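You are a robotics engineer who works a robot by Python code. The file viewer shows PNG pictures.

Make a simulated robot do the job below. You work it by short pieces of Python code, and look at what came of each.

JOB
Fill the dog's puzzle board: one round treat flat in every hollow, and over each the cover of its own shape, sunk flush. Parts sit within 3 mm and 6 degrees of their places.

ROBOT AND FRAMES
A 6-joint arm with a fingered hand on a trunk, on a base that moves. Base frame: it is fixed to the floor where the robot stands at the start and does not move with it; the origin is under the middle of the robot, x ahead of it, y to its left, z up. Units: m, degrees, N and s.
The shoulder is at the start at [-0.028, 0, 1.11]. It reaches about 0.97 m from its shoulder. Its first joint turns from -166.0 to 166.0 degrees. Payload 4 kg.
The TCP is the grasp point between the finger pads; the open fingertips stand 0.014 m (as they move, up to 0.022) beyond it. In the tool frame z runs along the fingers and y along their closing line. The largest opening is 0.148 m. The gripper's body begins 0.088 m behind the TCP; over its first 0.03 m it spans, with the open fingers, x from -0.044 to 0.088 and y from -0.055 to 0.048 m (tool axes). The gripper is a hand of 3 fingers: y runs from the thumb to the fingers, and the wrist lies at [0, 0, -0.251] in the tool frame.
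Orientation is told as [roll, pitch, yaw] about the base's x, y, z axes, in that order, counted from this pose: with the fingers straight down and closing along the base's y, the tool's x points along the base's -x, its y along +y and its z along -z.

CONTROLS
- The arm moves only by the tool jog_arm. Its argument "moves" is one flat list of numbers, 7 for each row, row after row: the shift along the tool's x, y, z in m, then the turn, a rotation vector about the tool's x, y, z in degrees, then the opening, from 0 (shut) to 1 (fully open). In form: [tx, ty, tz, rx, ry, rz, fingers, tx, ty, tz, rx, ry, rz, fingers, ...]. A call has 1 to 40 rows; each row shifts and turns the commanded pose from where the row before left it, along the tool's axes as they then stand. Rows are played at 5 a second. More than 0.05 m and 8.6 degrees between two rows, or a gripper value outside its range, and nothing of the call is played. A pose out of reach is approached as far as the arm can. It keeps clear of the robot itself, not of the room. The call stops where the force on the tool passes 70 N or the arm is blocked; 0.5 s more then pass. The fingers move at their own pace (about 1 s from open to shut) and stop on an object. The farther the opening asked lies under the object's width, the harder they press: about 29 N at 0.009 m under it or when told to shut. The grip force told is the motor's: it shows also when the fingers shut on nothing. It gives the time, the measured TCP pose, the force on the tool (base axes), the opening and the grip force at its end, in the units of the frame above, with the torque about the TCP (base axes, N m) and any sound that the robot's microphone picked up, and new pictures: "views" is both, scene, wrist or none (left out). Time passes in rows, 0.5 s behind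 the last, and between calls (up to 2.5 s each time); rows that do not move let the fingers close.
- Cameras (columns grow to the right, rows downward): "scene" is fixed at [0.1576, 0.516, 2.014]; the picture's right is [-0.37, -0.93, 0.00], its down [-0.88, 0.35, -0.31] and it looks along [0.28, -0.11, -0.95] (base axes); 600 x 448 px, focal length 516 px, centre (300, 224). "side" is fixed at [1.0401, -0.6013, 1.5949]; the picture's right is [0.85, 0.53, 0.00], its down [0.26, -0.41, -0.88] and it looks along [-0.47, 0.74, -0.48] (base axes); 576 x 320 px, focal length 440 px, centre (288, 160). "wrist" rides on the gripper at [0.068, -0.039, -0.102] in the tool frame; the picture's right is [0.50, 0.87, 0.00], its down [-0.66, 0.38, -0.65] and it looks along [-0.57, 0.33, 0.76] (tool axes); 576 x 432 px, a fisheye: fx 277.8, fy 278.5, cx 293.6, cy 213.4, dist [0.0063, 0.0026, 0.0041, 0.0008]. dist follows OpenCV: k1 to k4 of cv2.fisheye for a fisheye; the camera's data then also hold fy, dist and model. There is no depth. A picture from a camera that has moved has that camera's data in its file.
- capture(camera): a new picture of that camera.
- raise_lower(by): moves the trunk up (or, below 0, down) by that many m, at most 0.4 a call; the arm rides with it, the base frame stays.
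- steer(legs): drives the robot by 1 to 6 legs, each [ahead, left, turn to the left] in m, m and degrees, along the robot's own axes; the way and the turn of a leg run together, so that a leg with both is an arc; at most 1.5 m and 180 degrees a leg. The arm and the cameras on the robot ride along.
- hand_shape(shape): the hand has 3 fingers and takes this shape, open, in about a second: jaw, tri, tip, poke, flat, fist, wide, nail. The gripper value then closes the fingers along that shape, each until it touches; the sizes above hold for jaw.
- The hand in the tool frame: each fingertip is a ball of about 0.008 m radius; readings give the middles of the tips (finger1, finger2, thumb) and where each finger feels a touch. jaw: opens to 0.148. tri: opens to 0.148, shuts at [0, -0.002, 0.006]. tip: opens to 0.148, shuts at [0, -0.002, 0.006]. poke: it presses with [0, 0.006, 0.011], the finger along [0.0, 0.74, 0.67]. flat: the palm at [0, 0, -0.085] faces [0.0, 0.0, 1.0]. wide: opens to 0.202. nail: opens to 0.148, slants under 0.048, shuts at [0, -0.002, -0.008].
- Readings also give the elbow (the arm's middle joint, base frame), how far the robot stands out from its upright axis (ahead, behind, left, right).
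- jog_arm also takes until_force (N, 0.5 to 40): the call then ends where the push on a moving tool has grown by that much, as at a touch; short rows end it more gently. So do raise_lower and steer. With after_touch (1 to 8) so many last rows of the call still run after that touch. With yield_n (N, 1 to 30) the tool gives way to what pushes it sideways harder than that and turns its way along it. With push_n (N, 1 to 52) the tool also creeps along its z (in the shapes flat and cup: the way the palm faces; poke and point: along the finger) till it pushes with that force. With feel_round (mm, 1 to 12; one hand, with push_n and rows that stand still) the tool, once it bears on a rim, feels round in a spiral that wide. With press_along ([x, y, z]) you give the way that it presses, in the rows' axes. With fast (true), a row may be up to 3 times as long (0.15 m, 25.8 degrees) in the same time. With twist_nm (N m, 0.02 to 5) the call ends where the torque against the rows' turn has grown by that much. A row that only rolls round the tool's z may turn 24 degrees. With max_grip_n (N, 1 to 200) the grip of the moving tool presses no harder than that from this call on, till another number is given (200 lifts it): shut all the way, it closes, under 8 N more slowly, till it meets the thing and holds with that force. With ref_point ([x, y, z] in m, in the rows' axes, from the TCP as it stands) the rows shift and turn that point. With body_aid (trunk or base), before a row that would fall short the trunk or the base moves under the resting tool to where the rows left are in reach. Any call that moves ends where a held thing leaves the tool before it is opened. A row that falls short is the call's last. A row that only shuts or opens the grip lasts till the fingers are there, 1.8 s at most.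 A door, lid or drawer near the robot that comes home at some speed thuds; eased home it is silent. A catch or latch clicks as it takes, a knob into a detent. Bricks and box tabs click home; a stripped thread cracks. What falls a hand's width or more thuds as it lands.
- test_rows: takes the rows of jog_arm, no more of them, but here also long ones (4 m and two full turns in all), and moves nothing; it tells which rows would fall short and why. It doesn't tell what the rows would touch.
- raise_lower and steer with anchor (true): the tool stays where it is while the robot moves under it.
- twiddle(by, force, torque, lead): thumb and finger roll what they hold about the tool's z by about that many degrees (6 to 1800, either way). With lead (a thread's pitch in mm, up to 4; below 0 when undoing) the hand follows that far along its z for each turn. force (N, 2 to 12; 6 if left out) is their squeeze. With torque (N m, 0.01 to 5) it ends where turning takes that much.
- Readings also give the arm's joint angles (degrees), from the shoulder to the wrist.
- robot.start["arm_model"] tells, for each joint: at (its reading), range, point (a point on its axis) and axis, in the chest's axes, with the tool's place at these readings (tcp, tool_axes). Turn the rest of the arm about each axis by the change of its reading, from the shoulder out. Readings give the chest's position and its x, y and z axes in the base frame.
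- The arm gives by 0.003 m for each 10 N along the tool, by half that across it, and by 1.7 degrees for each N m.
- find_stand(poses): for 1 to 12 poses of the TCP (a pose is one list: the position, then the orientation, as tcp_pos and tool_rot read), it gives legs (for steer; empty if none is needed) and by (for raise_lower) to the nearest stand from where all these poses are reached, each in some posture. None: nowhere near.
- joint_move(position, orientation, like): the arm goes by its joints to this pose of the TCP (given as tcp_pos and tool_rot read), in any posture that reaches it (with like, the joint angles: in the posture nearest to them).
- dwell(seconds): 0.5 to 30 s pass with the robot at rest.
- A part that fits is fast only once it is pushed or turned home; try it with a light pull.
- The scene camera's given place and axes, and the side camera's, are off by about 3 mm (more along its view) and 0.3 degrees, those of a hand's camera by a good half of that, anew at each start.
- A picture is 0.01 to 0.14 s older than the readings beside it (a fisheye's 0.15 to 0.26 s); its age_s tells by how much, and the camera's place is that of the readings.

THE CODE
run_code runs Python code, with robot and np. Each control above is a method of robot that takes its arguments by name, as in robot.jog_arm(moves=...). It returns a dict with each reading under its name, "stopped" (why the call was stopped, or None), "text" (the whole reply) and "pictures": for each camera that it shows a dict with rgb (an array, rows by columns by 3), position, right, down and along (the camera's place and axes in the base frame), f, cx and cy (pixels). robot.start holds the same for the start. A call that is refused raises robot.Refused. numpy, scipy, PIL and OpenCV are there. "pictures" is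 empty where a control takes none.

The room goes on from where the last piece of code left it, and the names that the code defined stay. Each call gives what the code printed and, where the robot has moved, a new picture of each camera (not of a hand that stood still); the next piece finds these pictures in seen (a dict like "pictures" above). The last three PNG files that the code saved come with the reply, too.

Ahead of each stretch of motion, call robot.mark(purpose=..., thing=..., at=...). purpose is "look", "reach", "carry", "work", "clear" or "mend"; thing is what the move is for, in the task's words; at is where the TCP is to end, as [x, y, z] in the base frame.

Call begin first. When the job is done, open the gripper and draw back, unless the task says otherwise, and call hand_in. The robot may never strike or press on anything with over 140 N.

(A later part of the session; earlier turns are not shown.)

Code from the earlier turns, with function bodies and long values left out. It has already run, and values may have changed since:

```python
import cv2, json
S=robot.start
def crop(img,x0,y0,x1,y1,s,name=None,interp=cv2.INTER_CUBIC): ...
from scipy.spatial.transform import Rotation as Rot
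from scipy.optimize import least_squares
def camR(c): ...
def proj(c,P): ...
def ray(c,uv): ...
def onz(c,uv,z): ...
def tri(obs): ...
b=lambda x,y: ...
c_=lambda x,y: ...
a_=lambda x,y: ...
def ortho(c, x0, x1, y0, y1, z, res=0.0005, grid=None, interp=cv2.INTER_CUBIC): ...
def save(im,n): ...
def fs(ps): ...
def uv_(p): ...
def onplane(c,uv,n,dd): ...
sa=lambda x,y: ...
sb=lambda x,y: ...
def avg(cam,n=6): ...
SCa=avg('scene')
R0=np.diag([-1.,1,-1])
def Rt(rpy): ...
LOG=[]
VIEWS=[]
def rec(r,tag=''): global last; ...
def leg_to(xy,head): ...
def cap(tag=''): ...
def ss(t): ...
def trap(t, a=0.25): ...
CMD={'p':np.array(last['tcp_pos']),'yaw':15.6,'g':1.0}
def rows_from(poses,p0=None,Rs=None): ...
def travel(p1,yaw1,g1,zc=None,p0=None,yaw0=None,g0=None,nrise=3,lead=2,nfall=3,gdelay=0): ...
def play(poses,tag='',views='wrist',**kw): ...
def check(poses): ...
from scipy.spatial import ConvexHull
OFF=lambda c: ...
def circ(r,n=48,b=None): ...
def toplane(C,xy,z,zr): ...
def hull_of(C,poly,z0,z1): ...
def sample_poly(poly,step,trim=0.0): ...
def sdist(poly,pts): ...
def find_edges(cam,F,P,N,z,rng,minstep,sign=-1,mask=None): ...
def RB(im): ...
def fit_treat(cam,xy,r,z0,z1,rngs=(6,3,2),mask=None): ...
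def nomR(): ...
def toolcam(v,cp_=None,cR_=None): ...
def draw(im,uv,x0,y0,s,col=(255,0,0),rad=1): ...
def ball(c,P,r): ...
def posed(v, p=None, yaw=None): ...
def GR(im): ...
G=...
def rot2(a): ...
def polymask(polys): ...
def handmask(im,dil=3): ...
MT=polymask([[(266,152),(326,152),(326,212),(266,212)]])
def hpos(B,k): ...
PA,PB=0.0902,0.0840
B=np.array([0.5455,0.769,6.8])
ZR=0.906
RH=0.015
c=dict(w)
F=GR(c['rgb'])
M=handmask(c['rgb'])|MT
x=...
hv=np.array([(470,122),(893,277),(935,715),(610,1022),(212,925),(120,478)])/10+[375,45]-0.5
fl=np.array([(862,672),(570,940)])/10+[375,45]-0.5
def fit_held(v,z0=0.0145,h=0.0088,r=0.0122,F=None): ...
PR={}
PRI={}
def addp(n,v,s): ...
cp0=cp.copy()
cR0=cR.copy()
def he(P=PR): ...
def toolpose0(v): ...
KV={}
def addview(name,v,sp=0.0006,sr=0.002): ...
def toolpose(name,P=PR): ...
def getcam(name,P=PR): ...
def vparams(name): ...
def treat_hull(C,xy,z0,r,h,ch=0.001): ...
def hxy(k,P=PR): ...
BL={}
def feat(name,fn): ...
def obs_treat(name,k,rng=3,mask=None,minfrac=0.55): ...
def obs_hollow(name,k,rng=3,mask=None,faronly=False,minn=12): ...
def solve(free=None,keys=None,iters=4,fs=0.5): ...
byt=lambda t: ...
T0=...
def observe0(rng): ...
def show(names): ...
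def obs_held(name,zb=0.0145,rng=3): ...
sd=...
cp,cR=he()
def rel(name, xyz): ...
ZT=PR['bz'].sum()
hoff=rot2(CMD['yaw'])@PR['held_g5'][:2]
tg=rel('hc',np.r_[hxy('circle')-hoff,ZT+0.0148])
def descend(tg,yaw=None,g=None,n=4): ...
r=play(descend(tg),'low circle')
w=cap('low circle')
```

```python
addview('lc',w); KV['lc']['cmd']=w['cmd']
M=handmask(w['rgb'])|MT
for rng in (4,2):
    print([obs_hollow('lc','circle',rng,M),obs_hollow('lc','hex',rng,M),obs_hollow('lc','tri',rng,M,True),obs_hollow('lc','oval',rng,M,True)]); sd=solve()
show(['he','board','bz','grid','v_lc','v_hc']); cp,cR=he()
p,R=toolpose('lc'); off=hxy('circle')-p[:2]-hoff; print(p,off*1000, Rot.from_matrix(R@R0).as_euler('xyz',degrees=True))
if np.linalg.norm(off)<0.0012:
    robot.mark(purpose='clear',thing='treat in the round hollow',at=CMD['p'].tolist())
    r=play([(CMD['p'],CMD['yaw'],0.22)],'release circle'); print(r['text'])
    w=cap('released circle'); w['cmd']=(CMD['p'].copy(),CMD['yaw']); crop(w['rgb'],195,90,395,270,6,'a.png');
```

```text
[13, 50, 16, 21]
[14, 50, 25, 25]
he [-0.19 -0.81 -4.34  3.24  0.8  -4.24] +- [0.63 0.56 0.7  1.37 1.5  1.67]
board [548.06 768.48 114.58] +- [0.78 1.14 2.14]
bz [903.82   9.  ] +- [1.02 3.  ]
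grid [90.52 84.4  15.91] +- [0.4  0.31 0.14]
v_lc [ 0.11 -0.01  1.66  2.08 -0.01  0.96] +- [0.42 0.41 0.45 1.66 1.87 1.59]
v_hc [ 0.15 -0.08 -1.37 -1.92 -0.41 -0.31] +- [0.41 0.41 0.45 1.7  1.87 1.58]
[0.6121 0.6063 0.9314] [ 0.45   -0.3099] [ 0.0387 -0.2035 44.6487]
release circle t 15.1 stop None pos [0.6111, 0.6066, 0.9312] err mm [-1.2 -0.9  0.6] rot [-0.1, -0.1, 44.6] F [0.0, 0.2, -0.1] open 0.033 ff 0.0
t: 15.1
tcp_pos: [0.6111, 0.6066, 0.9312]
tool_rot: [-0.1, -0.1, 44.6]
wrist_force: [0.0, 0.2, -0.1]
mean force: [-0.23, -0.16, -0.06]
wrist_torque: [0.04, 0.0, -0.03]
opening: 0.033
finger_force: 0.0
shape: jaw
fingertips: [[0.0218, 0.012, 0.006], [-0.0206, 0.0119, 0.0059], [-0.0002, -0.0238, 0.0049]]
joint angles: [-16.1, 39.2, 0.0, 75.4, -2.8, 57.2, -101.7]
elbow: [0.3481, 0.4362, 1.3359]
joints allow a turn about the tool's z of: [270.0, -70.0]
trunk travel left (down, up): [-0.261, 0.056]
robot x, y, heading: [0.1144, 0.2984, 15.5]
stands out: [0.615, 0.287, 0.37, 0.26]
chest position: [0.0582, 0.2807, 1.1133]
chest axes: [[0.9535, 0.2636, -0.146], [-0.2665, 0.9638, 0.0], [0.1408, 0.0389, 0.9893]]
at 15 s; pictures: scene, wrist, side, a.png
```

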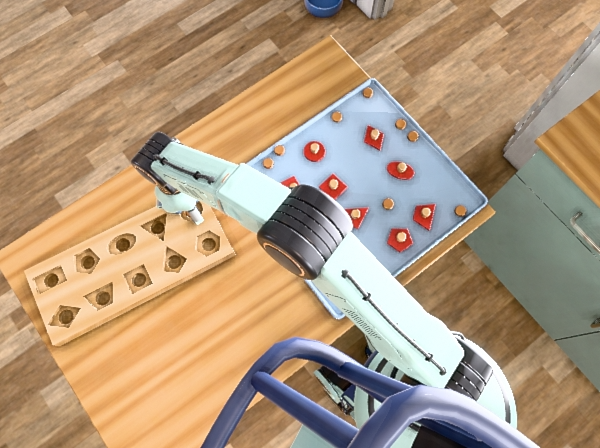

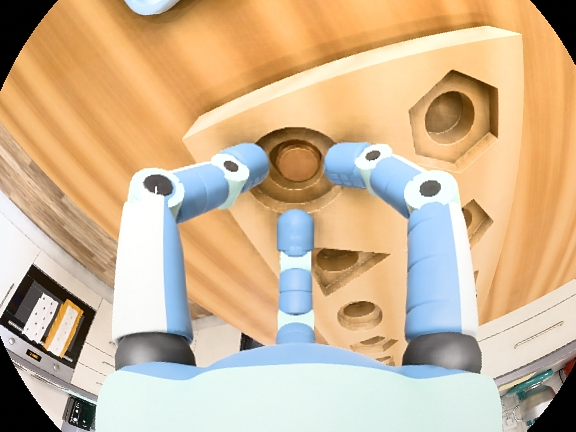

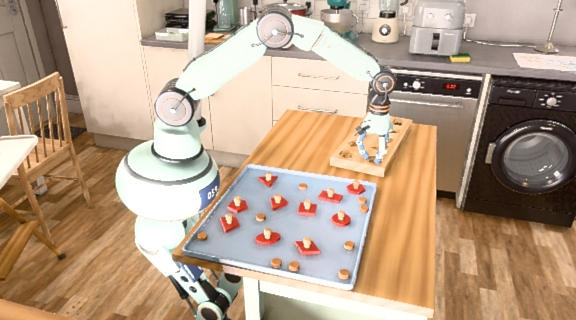

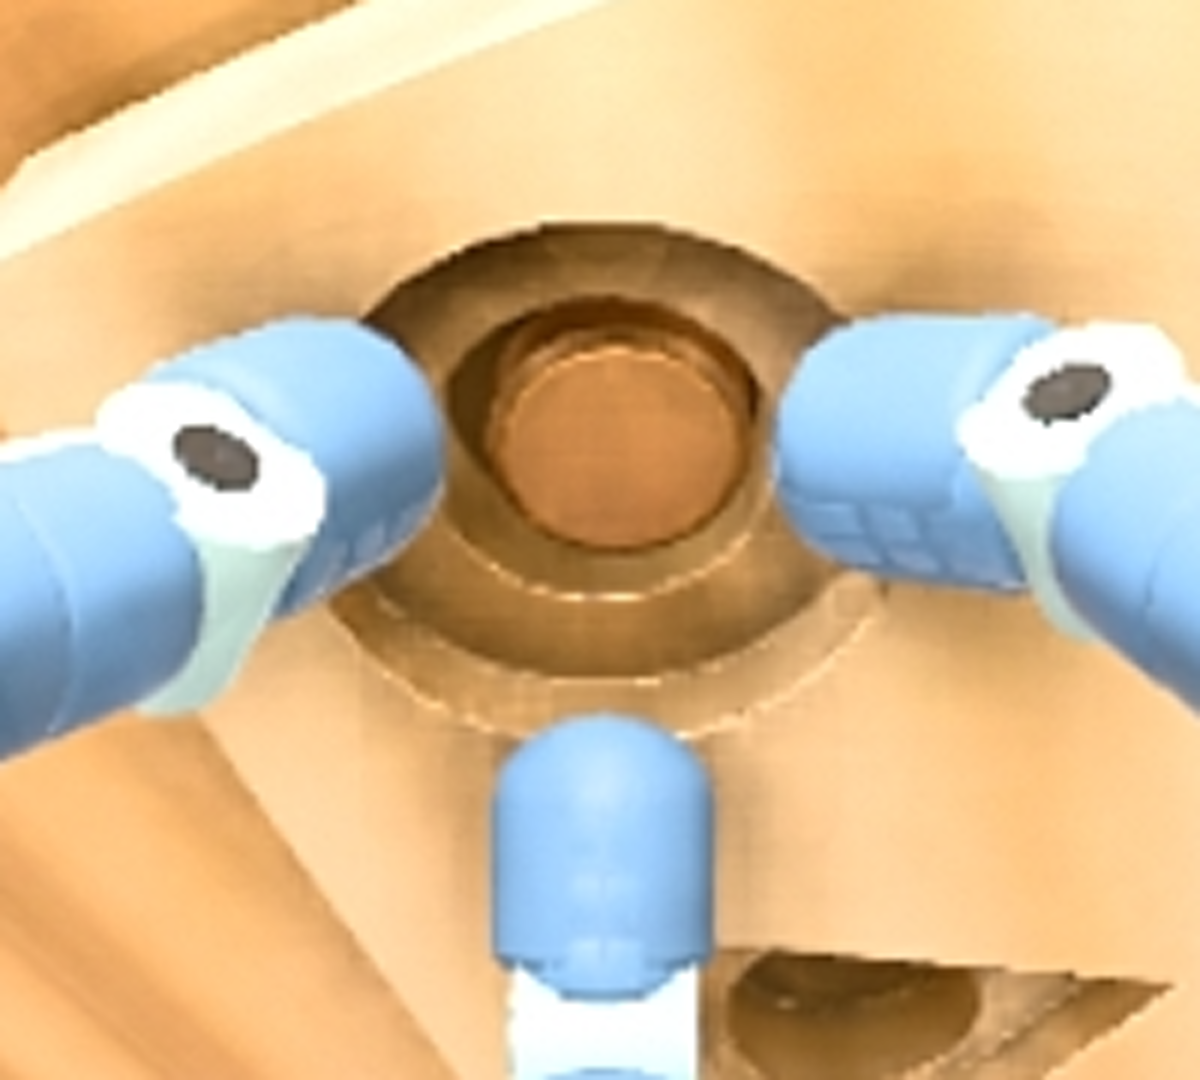

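```python
for k in [k for k in BL if k[0]=='lc']: BL.pop(k)
addview('lc',w); KV['lc']['cmd']=w['cmd']
for nme in ('hc','h5'): PRI['v_'+nme][1][:3]=0.002; PRI['v_'+nme][1][3:]=0.004
M=handmask(w['rgb'])
for rng in (4,2):
    print([obs_hollow('lc','hex',rng,M),obs_hollow('lc','tri',rng,M,True),obs_hollow('lc','oval',rng,M,True)]); observe0(2); sd=solve()
show(['he','zf','board','bz','grid','v_lc','v_hc','v_h5']+list(T0)); cp,cR=he()
print(toolpose('lc')[0],hxy('circle'))
ZF=PR['zf'][0]
save(np.vstack([ortho(getcam('l5'),0.56,0.80,0.0,0.5,ZF,0.0004,0.05),ortho(getcam('standA'),0.56,0.80,0.0,0.5,ZF,0.0004,0.05)]),'a.png')
save(np.vstack([ortho(getcam('h5'),0.56,0.80,0.0,0.5,ZF,0.0004,0.05),ortho(getcam('scene'),0.56,0.80,0.0,0.5,ZF,0.0004,0.05)]),'b.png')
crop(KV['l5']['rgb'],0,0,130,280,4,'c.png');
```

```text
[49, 23, 25]
[50, 25, 25]
he [ 0.   -0.85 -4.45  2.29  0.59 -3.92] +- [0.64 0.57 0.73 1.42 1.59 1.78]
zf [886.12] +- [0.54]
board [547.67 767.65 114.12] +- [0.87 1.2  2.37]
bz [906.28   9.  ] +- [1.08 3.  ]
grid [90.24 84.17 15.89] +- [0.42 0.31 0.14]
v_lc [ 0.12 -0.3  -0.1   0.55 -0.39  0.72] +- [0.52 0.51 0.52 1.74 1.91 1.73]
v_hc [-0.24 -0.05 -0.02 -2.11  0.63 -0.39] +- [0.59 0.56 0.69 2.72 3.4  2.27]
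v_h5 [-0.3   0.86 -0.48 -0.04  1.41  0.58] +- [0.47 0.45 0.47 1.81 2.08 1.49]
t1 [749.11 103.23] +- [1.05 0.96]
t2 [715.96 201.28] +- [0.98 0.89]
t3 [639.8   65.36] +- [0.88 0.92]
t4 [598.87  52.17] +- [1.03 0.96]
t5 [590.69 214.38] +- [0.74 0.73]
t6 [463.   180.39] +- [0.86 1.02]
t7 [386.17  34.26] +- [0.88 0.87]
t8 [480.37 374.86] +- [0.72 0.78]
t9 [684.36 363.89] +- [0.83 0.83]
t10 [662.77 400.75] +- [0.81 0.84]
[0.6118 0.6058 0.9311] [0.6117 0.6055]
at 15 s; pictures: a.png, b.png, c.png
```

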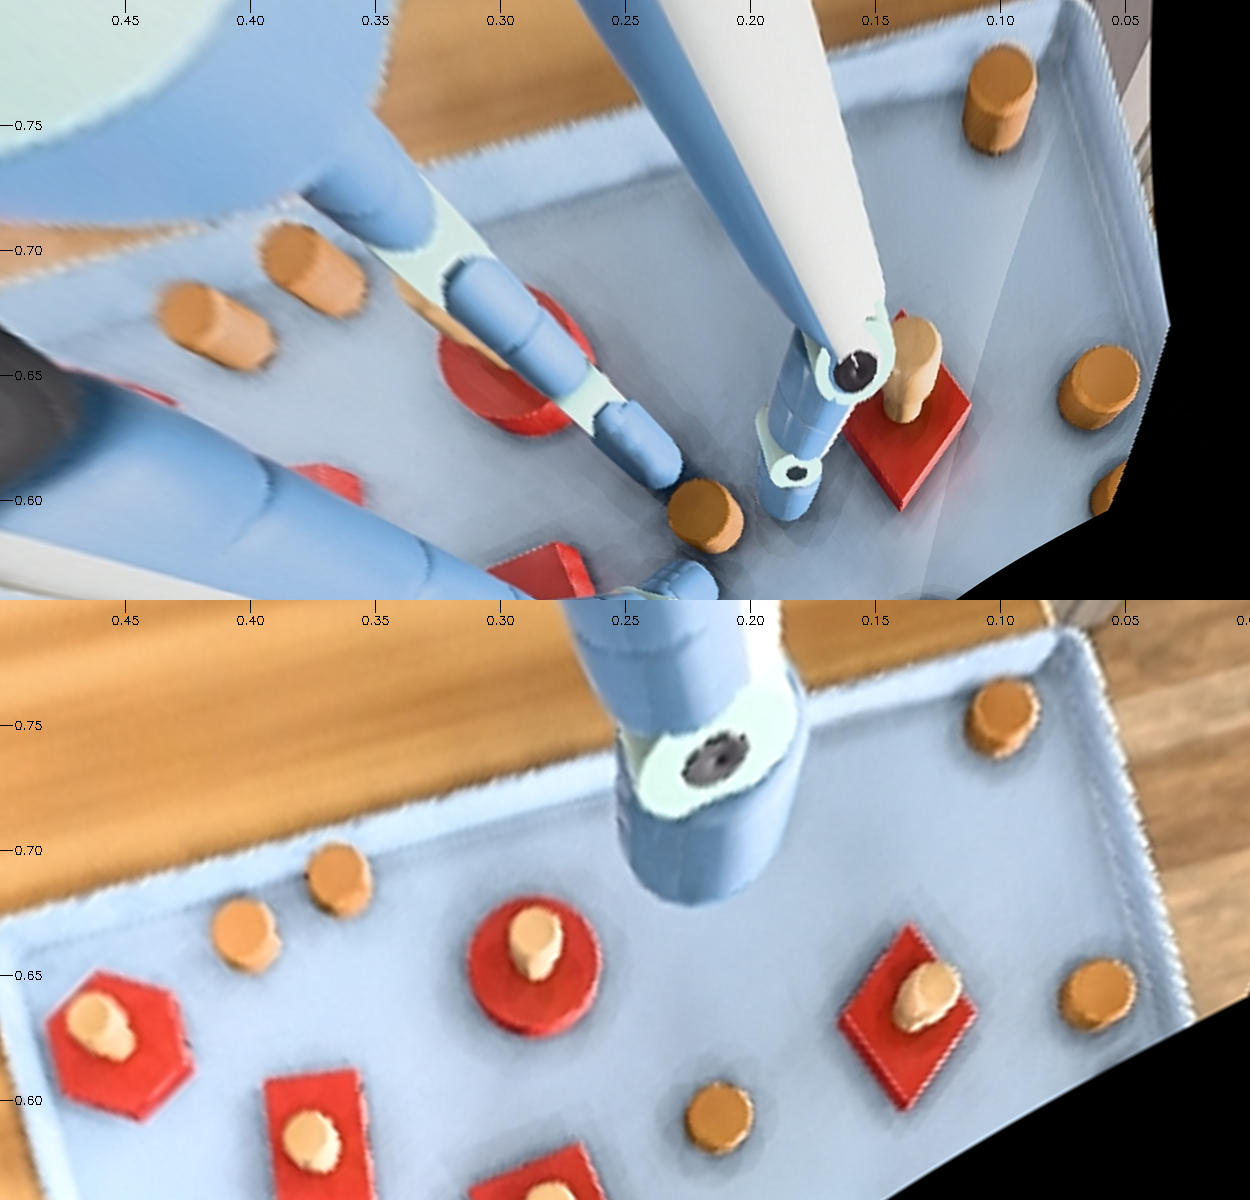

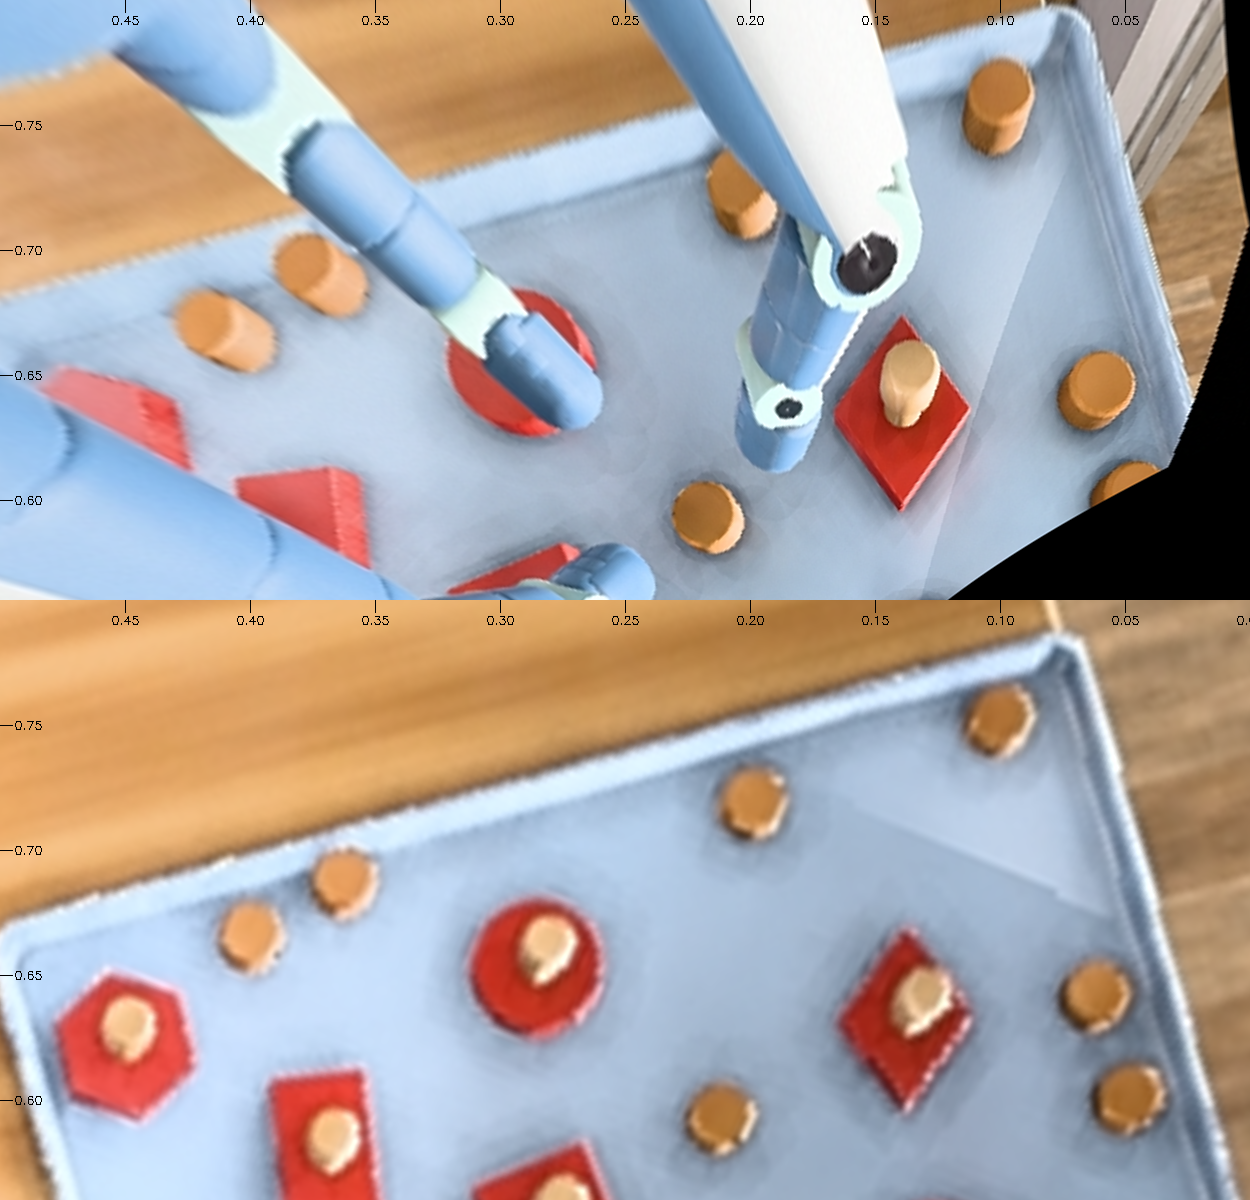

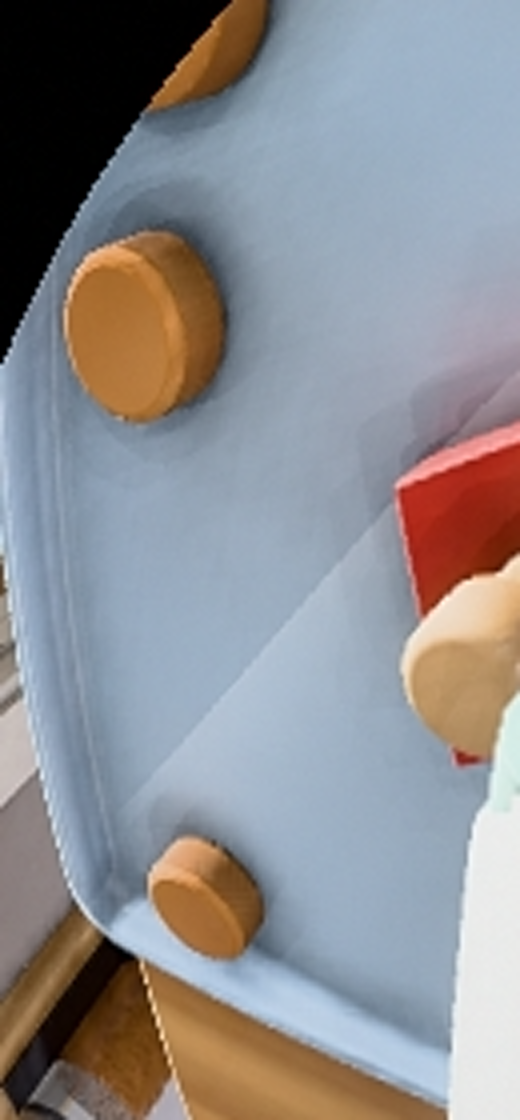

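```python
def still(ps,n=1): return ps+[ps[-1]]*n
def look(name,sp=0.0007,sr=0.002):
    global w
    w=VIEWS[-1]; w['cmd']=(CMD['p'].copy(),CMD['yaw']); addview(name,w,sp,sr); return w
NFAR=np.array([np.cos(np.radians(13.8)),np.sin(np.radians(13.8))])
t=PR['t2']-NFAR*0.002
robot.mark(purpose='reach',thing='treat',at=[*t,0.901])
ps=still(travel([*t,0.932],44.2,0.22,zc=0.96,nrise=2,lead=1),2); print(len(ps),check(ps))
r=play(ps,'hover t2'); look('h2')
for rng in (4,2):
    print([obs_treat('h2',k,rng) for k in ('t2','t1','t9','t10','t3')]); sd=solve(free=['v_h2','t1','t2','t9','t10','t3'])
show(['v_h2','t1','t2','t9','t10']); print(toolpose('h2')[0])
save(ortho(getcam('h2'),0.60,0.80,0.04,0.44,ZF,0.0003,0.05),'a.png'); crop(w['rgb'],144,40,444,300,4,'b.png');
```

```text
15 every row is in reach
hover t2 t 18.3 stop None pos [0.712, 0.1997, 0.9311] err mm [-2.  -1.1 -0.9] rot [0.1, 0.2, 44.2] F [0.1, -0.8, 0.1] open 0.0337 ff 0.1
[43, 30, 53, 55, 0]
[43, 27, 53, 55, 0]
v_h2 [ 0.41  1.02  0.63  0.82 -0.02  0.87] +- [0.22 0.23 0.32 1.58 1.95 1.17]
t1 [749.03 103.22] +- [0.23 0.15]
t2 [715.61 200.99] +- [0.24 0.24]
t9 [684.43 363.92] +- [0.19 0.23]
t10 [662.73 400.67] +- [0.18 0.27]
[0.7122 0.2005 0.9322]
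at 18 s; pictures: scene, wrist, side, a.png, b.png
```

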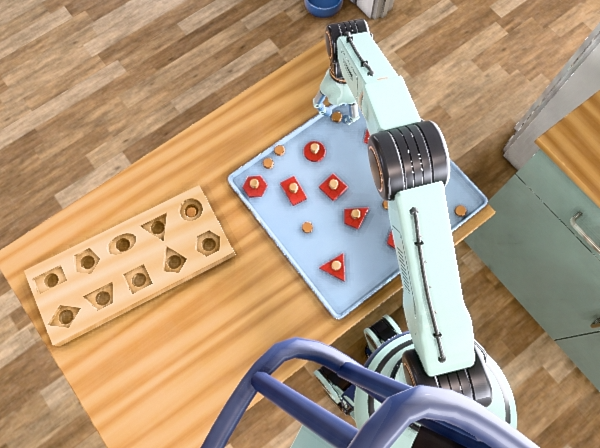

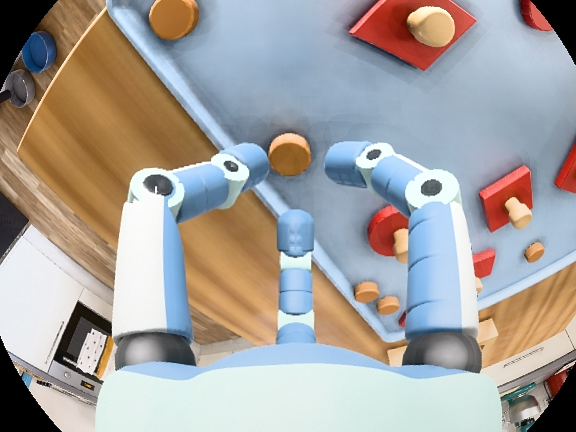

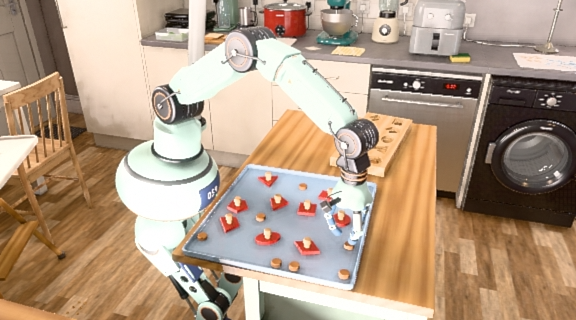

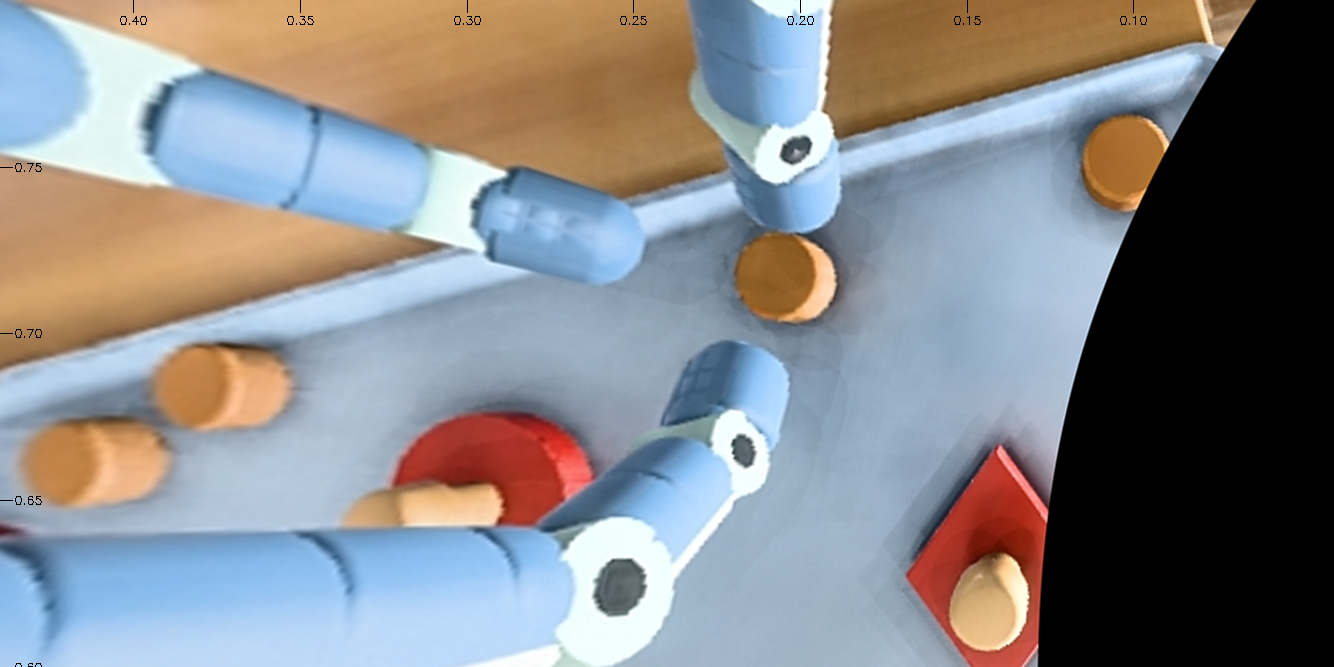

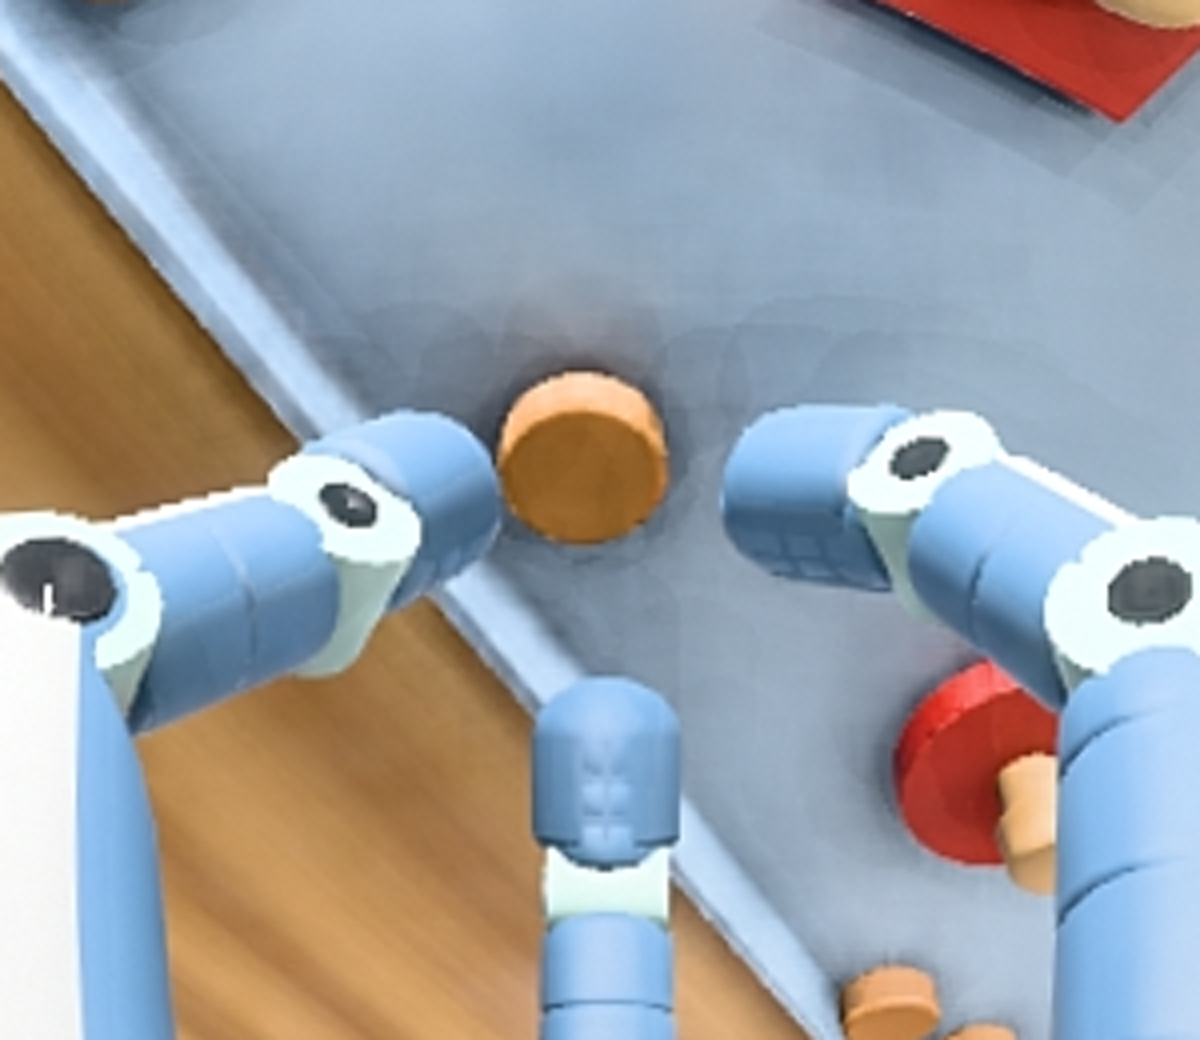

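```python
NFAR=np.array([np.cos(np.radians(15.1)),np.sin(np.radians(15.1))])
def grip(name,xy,z,tag,yaw=None,n=3,**kw):
    tg=rel(name,np.r_[xy,z]); ps=descend(tg,yaw=yaw,n=n); ps=still(ps,1)+[(tg,ps[-1][1],0.0)]
    r=play(ps,tag,**kw); print(r.get('touch'),r['fingertips']); return r
def held_ok(r,lo=0.018,hi=0.028): return r['stopped'] is None and lo<r['opening']<hi and r['finger_force']>4
OFFB=np.array([0.0005,0.0015,0])
def carry_treat(k,yaw,zh=0.956):
    xy=hxy(k); robot.mark(purpose='carry',thing='treat to the %s hollow'%k,at=[*xy,0.930])
    ps=still(travel(np.r_[xy,zh]+OFFB,yaw,0.0,zc=0.962),2); ck=check(ps); print(len(ps),ck); assert ck.startswith('every')
    r=play(ps,'hover '+k); print(r.get('touch')); return r
r=grip('h2',PR['t2']-NFAR*0.001,ZF+0.0148,'grip t2'); look('g2')
assert held_ok(r)
r=carry_treat('hex',44.2); look('hhex')
crop(KV['g2']['rgb'],195,90,395,270,5,'a.png'); crop(w['rgb'],144,20,444,280,4,'b.png');
```

```text
grip t2 t 20.4 stop None pos [0.7157, 0.2002, 0.901] err mm [-0.8 -0.8  0.3] rot [0.0, 0.2, 44.1] F [0.8, -0.9, 0.6] open 0.0236 ff 8.6
[[0.011, 0.0056, 0.0052], [-0.0108, 0.0063, 0.0046], [-0.0001, -0.0132, 0.0062]] [[0.0158, 0.0087, 0.0046], [-0.015, 0.0092, 0.0053], [-0.0001, -0.0175, 0.0052]]
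17 every row is in reach
hover hex t 23.9 stop None pos [0.5222, 0.5989, 0.9534] err mm [-0.3  2.1 -2.6] rot [0.0, 0.0, 44.2] F [0.3, -0.5, -0.1] open 0.023 ff 8.4
[[0.0115, 0.005, 0.0054], [-0.0112, 0.0048, 0.0053], [0.0005, -0.0136, 0.006]]
at 24 s; pictures: scene, wrist, side, a.png, b.png
```

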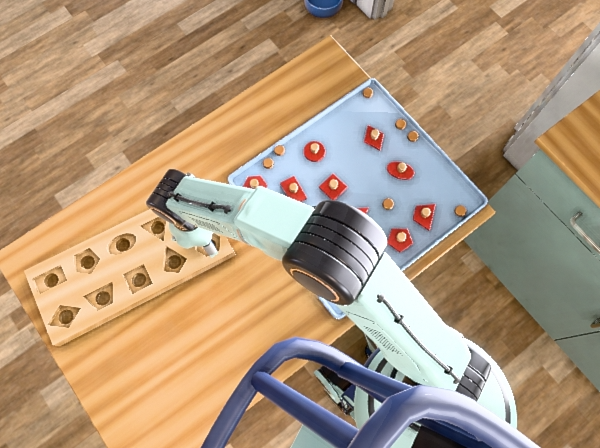

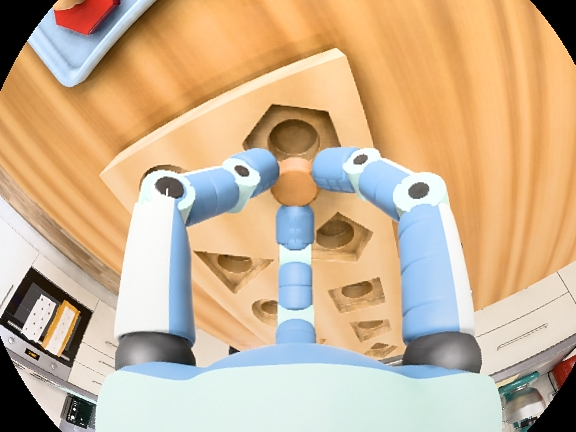

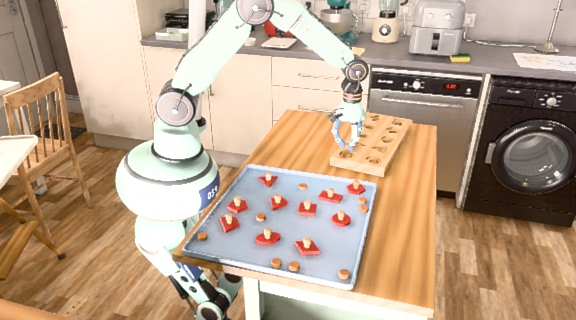

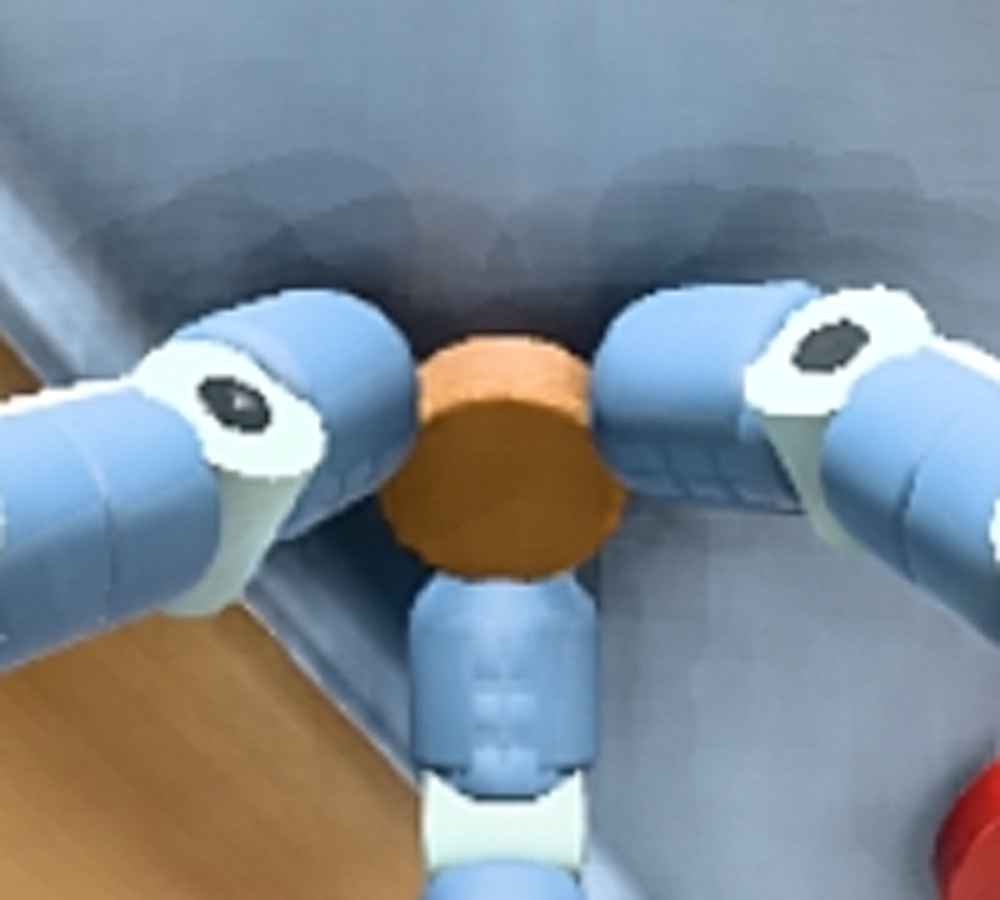

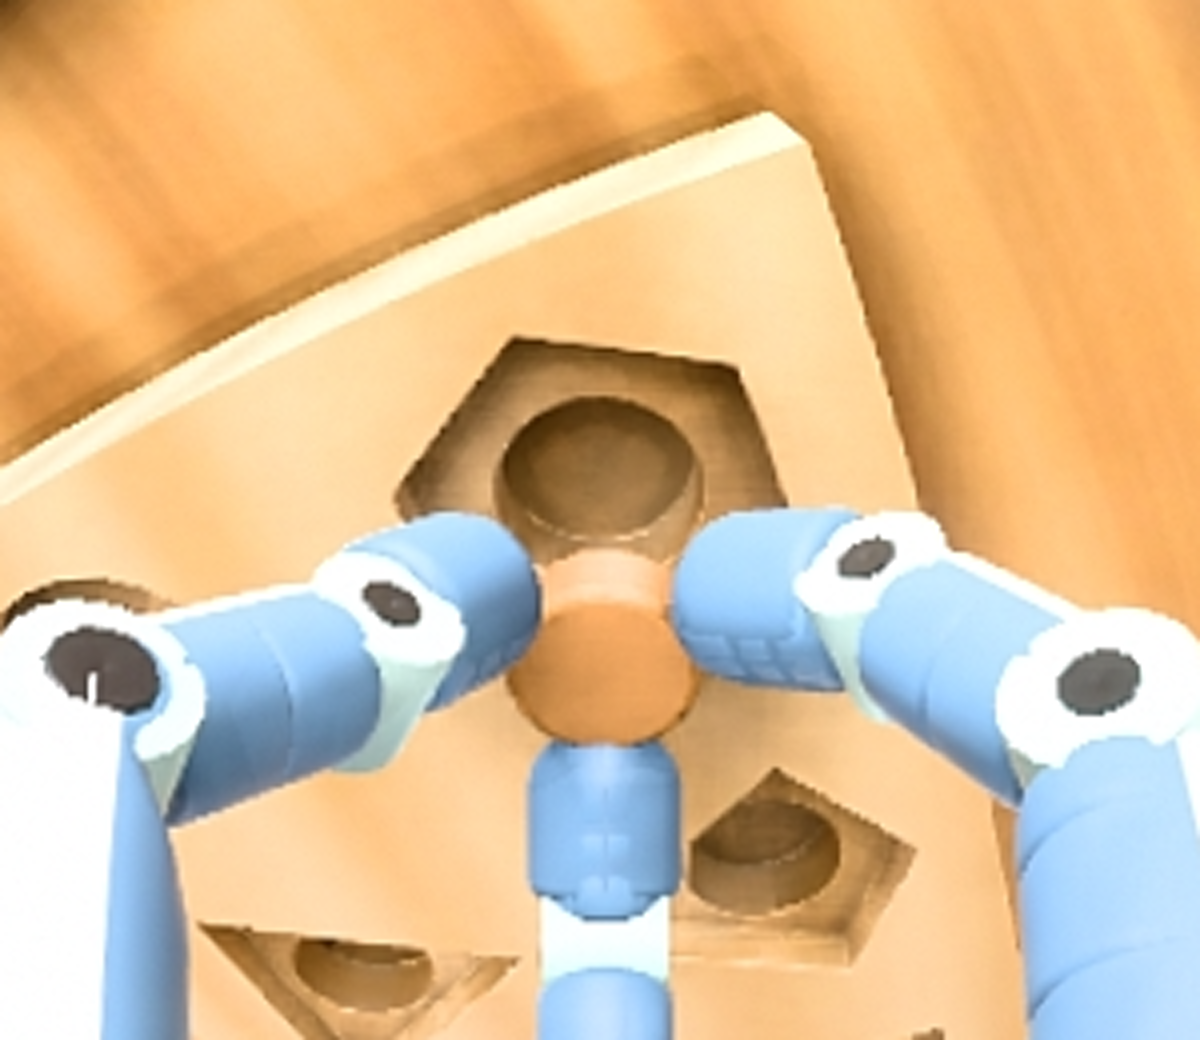

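```python
FILLED={'circle'}
def obs_board(name,ks,rngs=(4,2),solveall=False):
    global sd,cp,cR
    M=handmask(KV[name]['rgb'])|MT
    for rng in rngs:
        n={}
        for k in ks:
            if k in FILLED: continue
            c=getcam(name); d=np.linalg.norm(hxy(k)-c['position'][:2])/(c['position'][2]-PR['bz'][0])
            n[k]=obs_hollow(name,k,rng,M,faronly=d>0.8,minn=10)
        sd=solve(free=['v_'+name],keys=[k for k in BL if k[0]==name])
    if solveall: sd=solve(iters=2); cp,cR=he()
    p,R=toolpose(name); print(name,n,'pose',p,'-cmd',np.round((p-KV[name]['cmd'][0])*1000,1),'rpy',Rot.from_matrix(R@R0).as_euler('xyz',degrees=True).round(2),'sd',np.round(sd['v_'+name][:3]*1000,2),'res',[round(float(np.median(np.abs(BL[k][1](PR)))),2) for k in BL if k[0]==name])
print(w['tcp'],w['position']-Rt(w['rot'])@cp0)
PRI['v_hhex'][1][:3]=0.0012
for k in KV: PRI['v_'+k][1][:3]=np.maximum(PRI['v_'+k][1][:3],0.001)
obs_board('hhex',['hex','kite','tri','square','oval'],solveall=True)
show(['he','board','bz','grid']); print(hxy('hex'))
for k in KV:
    if 'cmd' in KV[k]: print(k,np.round((toolpose(k)[0]-KV[k]['cmd'][0])*1000,1),np.round((KV[k]['tcp']-KV[k]['cmd'][0])*1000,1),np.round((KV[k]['position']-Rt(KV[k]['rot'])@cp0-KV[k]['cmd'][0])*1000,1))
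print(LOG[-1][1]['text'])
```

```text
[0.5222 0.5989 0.9534] [0.5222 0.5999 0.954 ]
hhex {'hex': 28, 'kite': 22, 'tri': 25, 'square': 25, 'oval': 13} pose [0.5222 0.5986 0.953 ] -cmd [-0.3  1.9 -3. ] rpy [ 0.01  0.04 44.24] sd [0.65 0.65 0.7 ] res [0.19, 0.18, 0.23, 0.24, 0.18]
he [ 0.04 -1.03 -4.75  1.95  0.71 -3.1 ] +- [0.65 0.57 0.78 1.38 1.49 1.83]
board [548.12 767.55 112.56] +- [0.94 1.31 2.26]
bz [906.87   9.  ] +- [1.17 3.  ]
grid [90.26 84.16 15.9 ] +- [0.4  0.32 0.13]
[0.5222 0.5952]
h5 [-0.1  2.1 -1.6] [-0.1  0.5 -1.4] [ 0.6  2.5 -0.5]
l5 [-0.3 -0.   0.2] [-0.7  0.4  0.2] [-0.4  0.   1.5]
hc [-0.3 -1.8 -0.2] [-0.2 -2.  -0.5] [-0.1 -1.5 -0.4]
g5 [-0.6  0.2  0.6] [-0.8  0.4  0. ] [-0.4  0.   1.3]
lc [-0.4 -1.7  0.8] [-1.2 -0.9  0.6] [ 0.1 -2.   0.6]
h2 [-1.9 -0.5  0. ] [-2.  -1.1 -0.9] [-2.7 -1.6 -0.1]
g2 [-0.4 -0.4  0.3] [-0.8 -0.8  0.3] [0.  0.1 0.3]
hhex [-0.3  1.9 -3. ] [-0.3  2.1 -2.6] [-0.3  3.1 -2. ]
t: 23.9
tcp_pos: [0.5222, 0.5989, 0.9534]
tool_rot: [0.0, 0.0, 44.2]
wrist_force: [0.3, -0.5, -0.1]
mean force: [-0.31, 0.18, 0.01]
wrist_torque: [-0.03, -0.04, 0.03]
opening: 0.023
finger_force: 8.4
shape: jaw
fingertips: [[0.0152, 0.0076, 0.0048], [-0.017, 0.0086, 0.0046], [-0.0001, -0.0175, 0.0052]]
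touch: [[0.0115, 0.005, 0.0054], [-0.0112, 0.0048, 0.0053], [0.0005, -0.0136, 0.006]]
joint angles: [-20.7, 26.9, 0.0, 94.9, -3.9, 50.4, -95.7]
elbow: [0.296, 0.4203, 1.396]
joints allow a turn about the tool's z of: [260.0, -70.0]
trunk travel left (down, up): [-0.261, 0.056]
robot x, y, heading: [0.1144, 0.2984, 15.5]
stands out: [0.531, 0.287, 0.37, 0.26]
chest position: [0.0582, 0.2807, 1.1133]
chest axes: [[0.9535, 0.2636, -0.146], [-0.2665, 0.9638, 0.0], [0.1407, 0.0389, 0.9893]]
at 24 s; pictures: none, as the robot has not moved
```

```python
import copy
sv=copy.deepcopy((PR,PRI))
for k in ('hhex','hc','h5','h2'): PRI['v_'+k][1][:3]=0.01
sd=solve(iters=3)
for k in KV:
    if 'cmd' in KV[k]: print(k,'vis',np.round((toolpose(k)[0]-KV[k]['cmd'][0])*1000,1),'sd',np.round(sd['v_'+k][:3]*1000,1),'tcp',np.round((KV[k]['tcp']-KV[k]['cmd'][0])*1000,1))
for a in PR: PR[a][:]=sv[0][a]; PRI[a][1][:]=sv[1][a][1]
AM=S['arm_model']
def fk(r):
    q=np.array(r['joint angles'])-AM['at']; R=np.eye(3); t=np.zeros(3)
    for a,p,d in zip(AM['axis'],AM['point'],q):
        if np.linalg.norm(a)<0.5: continue
        Rj=Rot.from_rotvec(np.array(a)/np.linalg.norm(a)*np.radians(d)).as_matrix(); p=np.array(p); t=t+R@(p-Rj@p); R=R@Rj
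    A=np.array(r['chest axes']).T; return np.array(r['chest position'])+A@(R@AM['tcp']+t)
for tag,r in LOG: print(tag,np.round((fk(r)-r['tcp_pos'])*1000,1))
print(robot.test_rows(moves=[0,0,0,0,0,0,0])['text'])
print(w['tcp']+w['tips']@Rt(w['rot']).T, CMD['p']+w['tips']@Rt(w['rot']).T)
w2=robot.capture(camera='wrist')['pictures']['wrist']; print(w2['position'],w['position'],seen['wrist']['position'],w2['age_s'],w['age_s'])
for im in (w2['rgb'],seen['wrist']['rgb']):
    print(cv2.phaseCorrelate(GR(w['rgb'])[40:145,200:380],GR(im)[40:145,200:380]))
```

```text
h5 vis [-0.   2.3 -1.6] sd [0.7 0.6 0.6] tcp [-0.1  0.5 -1.4]
l5 vis [-0.2  0.2  0.3] sd [0.6 0.6 0.6] tcp [-0.7  0.4  0.2]
hc vis [-0.4 -1.9 -0.4] sd [0.9 0.8 0.9] tcp [-0.2 -2.  -0.5]
g5 vis [-0.6  0.2  0.6] sd [1. 1. 1.] tcp [-0.8  0.4  0. ]
lc vis [-0.4 -1.8  0.7] sd [0.8 0.8 0.8] tcp [-1.2 -0.9  0.6]
h2 vis [-1.9 -0.2  0.2] sd [0.9 0.8 0.7] tcp [-2.  -1.1 -0.9]
g2 vis [-0.4 -0.4  0.3] sd [1. 1. 1.] tcp [-0.8 -0.8  0.3]
hhex vis [-0.3  1.7 -3.2] sd [0.8 0.8 0.9] tcp [-0.3  2.1 -2.6]
start [-0.6 -0.6 -0. ]
standA [ 0.7  0.3 -1.1]
hover t5 [ 1.   1.4 -0.8]
touch t5 [ 0.2 -0.3 -1.4]
grip t5 [ 0.4 -0.3 -1.2]
hover circle [-0.2  0.6 -0.8]
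low circle [ 0.4 -1.1  0.9]
release circle [ 0.5 -1.3 -1.5]
hover t2 [-0.  -0.4 -0.4]
grip t2 [ 0.3 -0.3 -1.4]
hover hex [ 0.7 -0.3 -0.7]
every row is in reach
fingertips at the last pose, as now bent (base frame): [[0.507, 0.592, 0.951], [0.53, 0.614, 0.951], [0.536, 0.584, 0.951]]
[[0.506  0.5938 0.9486]
 [0.5284 0.6169 0.9488]
 [0.5345 0.5864 0.9482]] [[0.5063 0.5916 0.9512]
 [0.5287 0.6148 0.9514]
 [0.5348 0.5843 0.9508]]
[0.5008 0.5248 1.0559] [0.5008 0.5248 1.0559] [0.5008 0.5248 1.0559] 0.17 0.17
((-0.016921107783488765, 0.00398526478586092), 0.9978715754514552)
((0.0037504046497360832, -0.019213544400571436), 0.9986067918823465)
at 24 s; pictures: scene, wrist, side
```

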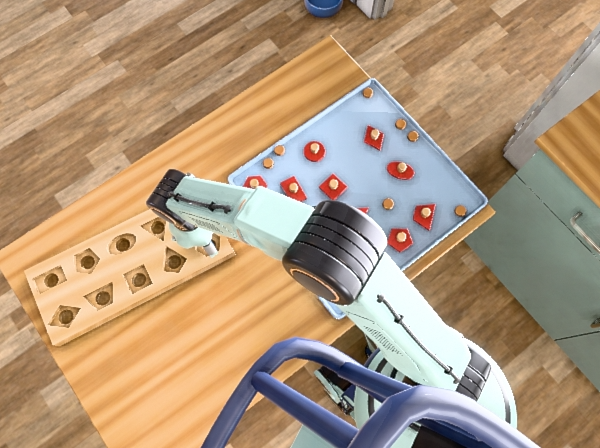

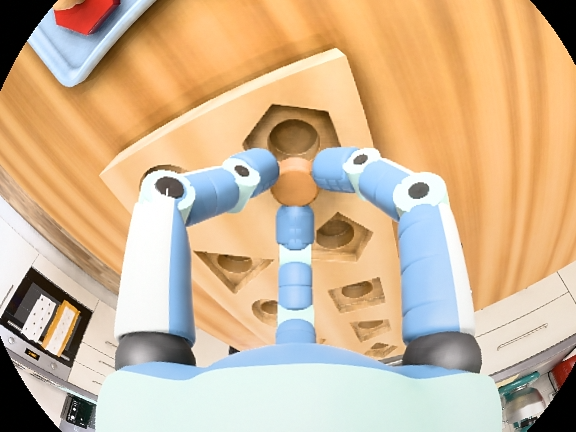

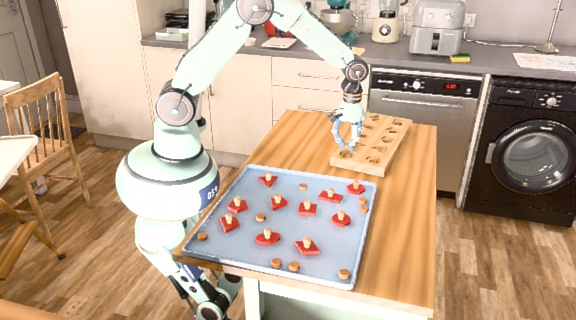

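```python
def shoulder(): A=np.array(last['chest axes']); return np.array(last['chest position'])+0.03*A[0]
def radtan(p): d=(np.asarray(p)[:2]-shoulder()[:2]); d/=np.linalg.norm(d); return np.r_[d,0],np.r_[-d[1],d[0],0]
def errs(name):
    e=toolpose(name)[0]-KV[name]['cmd'][0]; a,b=radtan(KV[name]['cmd'][0]); return np.array([e@a,e@b,e[2]])
EB=np.array([-0.0006,0,0.0004])
def aim(name,xyz,kt=0.6):
    a,b=radtan(xyz); e=errs(name); return np.asarray(xyz)-a*EB[0]-b*(kt*e[1])-[0,0,EB[2]]
def held_off(name,rngs=(4,2),wide=False):
    pn='held_'+name
    if wide and pn not in PR: addp(pn,[0,0,0.0145],[0.005,0.005,0.0003])
    for rng in rngs: n=obs_held(name,rng=rng); solve(free=[pn],keys=[(name,'held')])
    BL.pop((name,'held')); return PR[pn].copy(),n
def treat_mouth(k,hov,ks,hoff_t=np.zeros(2)):
    ZT=PR['bz'].sum(); ho=rot2(CMD['yaw'])@hoff_t
    tg=aim(hov,np.r_[hxy(k)-ho,ZT+0.0148])
    r=play(still(descend(tg,n=3),2),'low '+k); nm='l'+k; look(nm,0.001); obs_board(nm,ks)
    off=hxy(k)-toolpose(nm)[0][:2]-ho; print('errs rtz',np.round(errs(hov)*1000,1),np.round(errs(nm)*1000,1),'OFF mm',np.round(off*1000,2)); return off
def release(k):
    robot.mark(purpose='clear',thing='treat in the %s hollow'%k,at=CMD['p'].tolist())
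    r=play([(CMD['p'],CMD['yaw'],0.22)],'release '+k); FILLED.add(k); look('r'+k,0.001); print(r.get('sound'))
    crop(w['rgb'],195,90,395,270,5,'a.png')
print(held_off('g2',wide=True))
off=treat_mouth('hex','hhex',['hex','kite','tri','square','oval'])
if np.linalg.norm(off)<0.0014: release('hex')
```

```text
(array([-0.0001, -0.0001,  0.0145]), 35)
low hex t 25.1 stop None pos [0.524, 0.5971, 0.9307] err mm [0.7 2.4 0.4] rot [0.1, 0.1, 44.1] F [-0.5, 0.4, -0.6] open 0.023 ff 7.6
lhex {'hex': 14, 'kite': 25, 'tri': 25, 'square': 25, 'oval': 11} pose [0.5232 0.5965 0.9309] -cmd [-0.1  1.8  0.6] rpy [ 0.01  0.11 44.24] sd [0.23 0.25 0.37] res [0.27, 0.13, 0.21, 0.11, 0.07]
errs rtz [ 0.8  1.7 -3. ] [0.9 1.5 0.6] OFF mm [-0.98 -1.28]
at 25 s; pictures: scene, wrist, side
```

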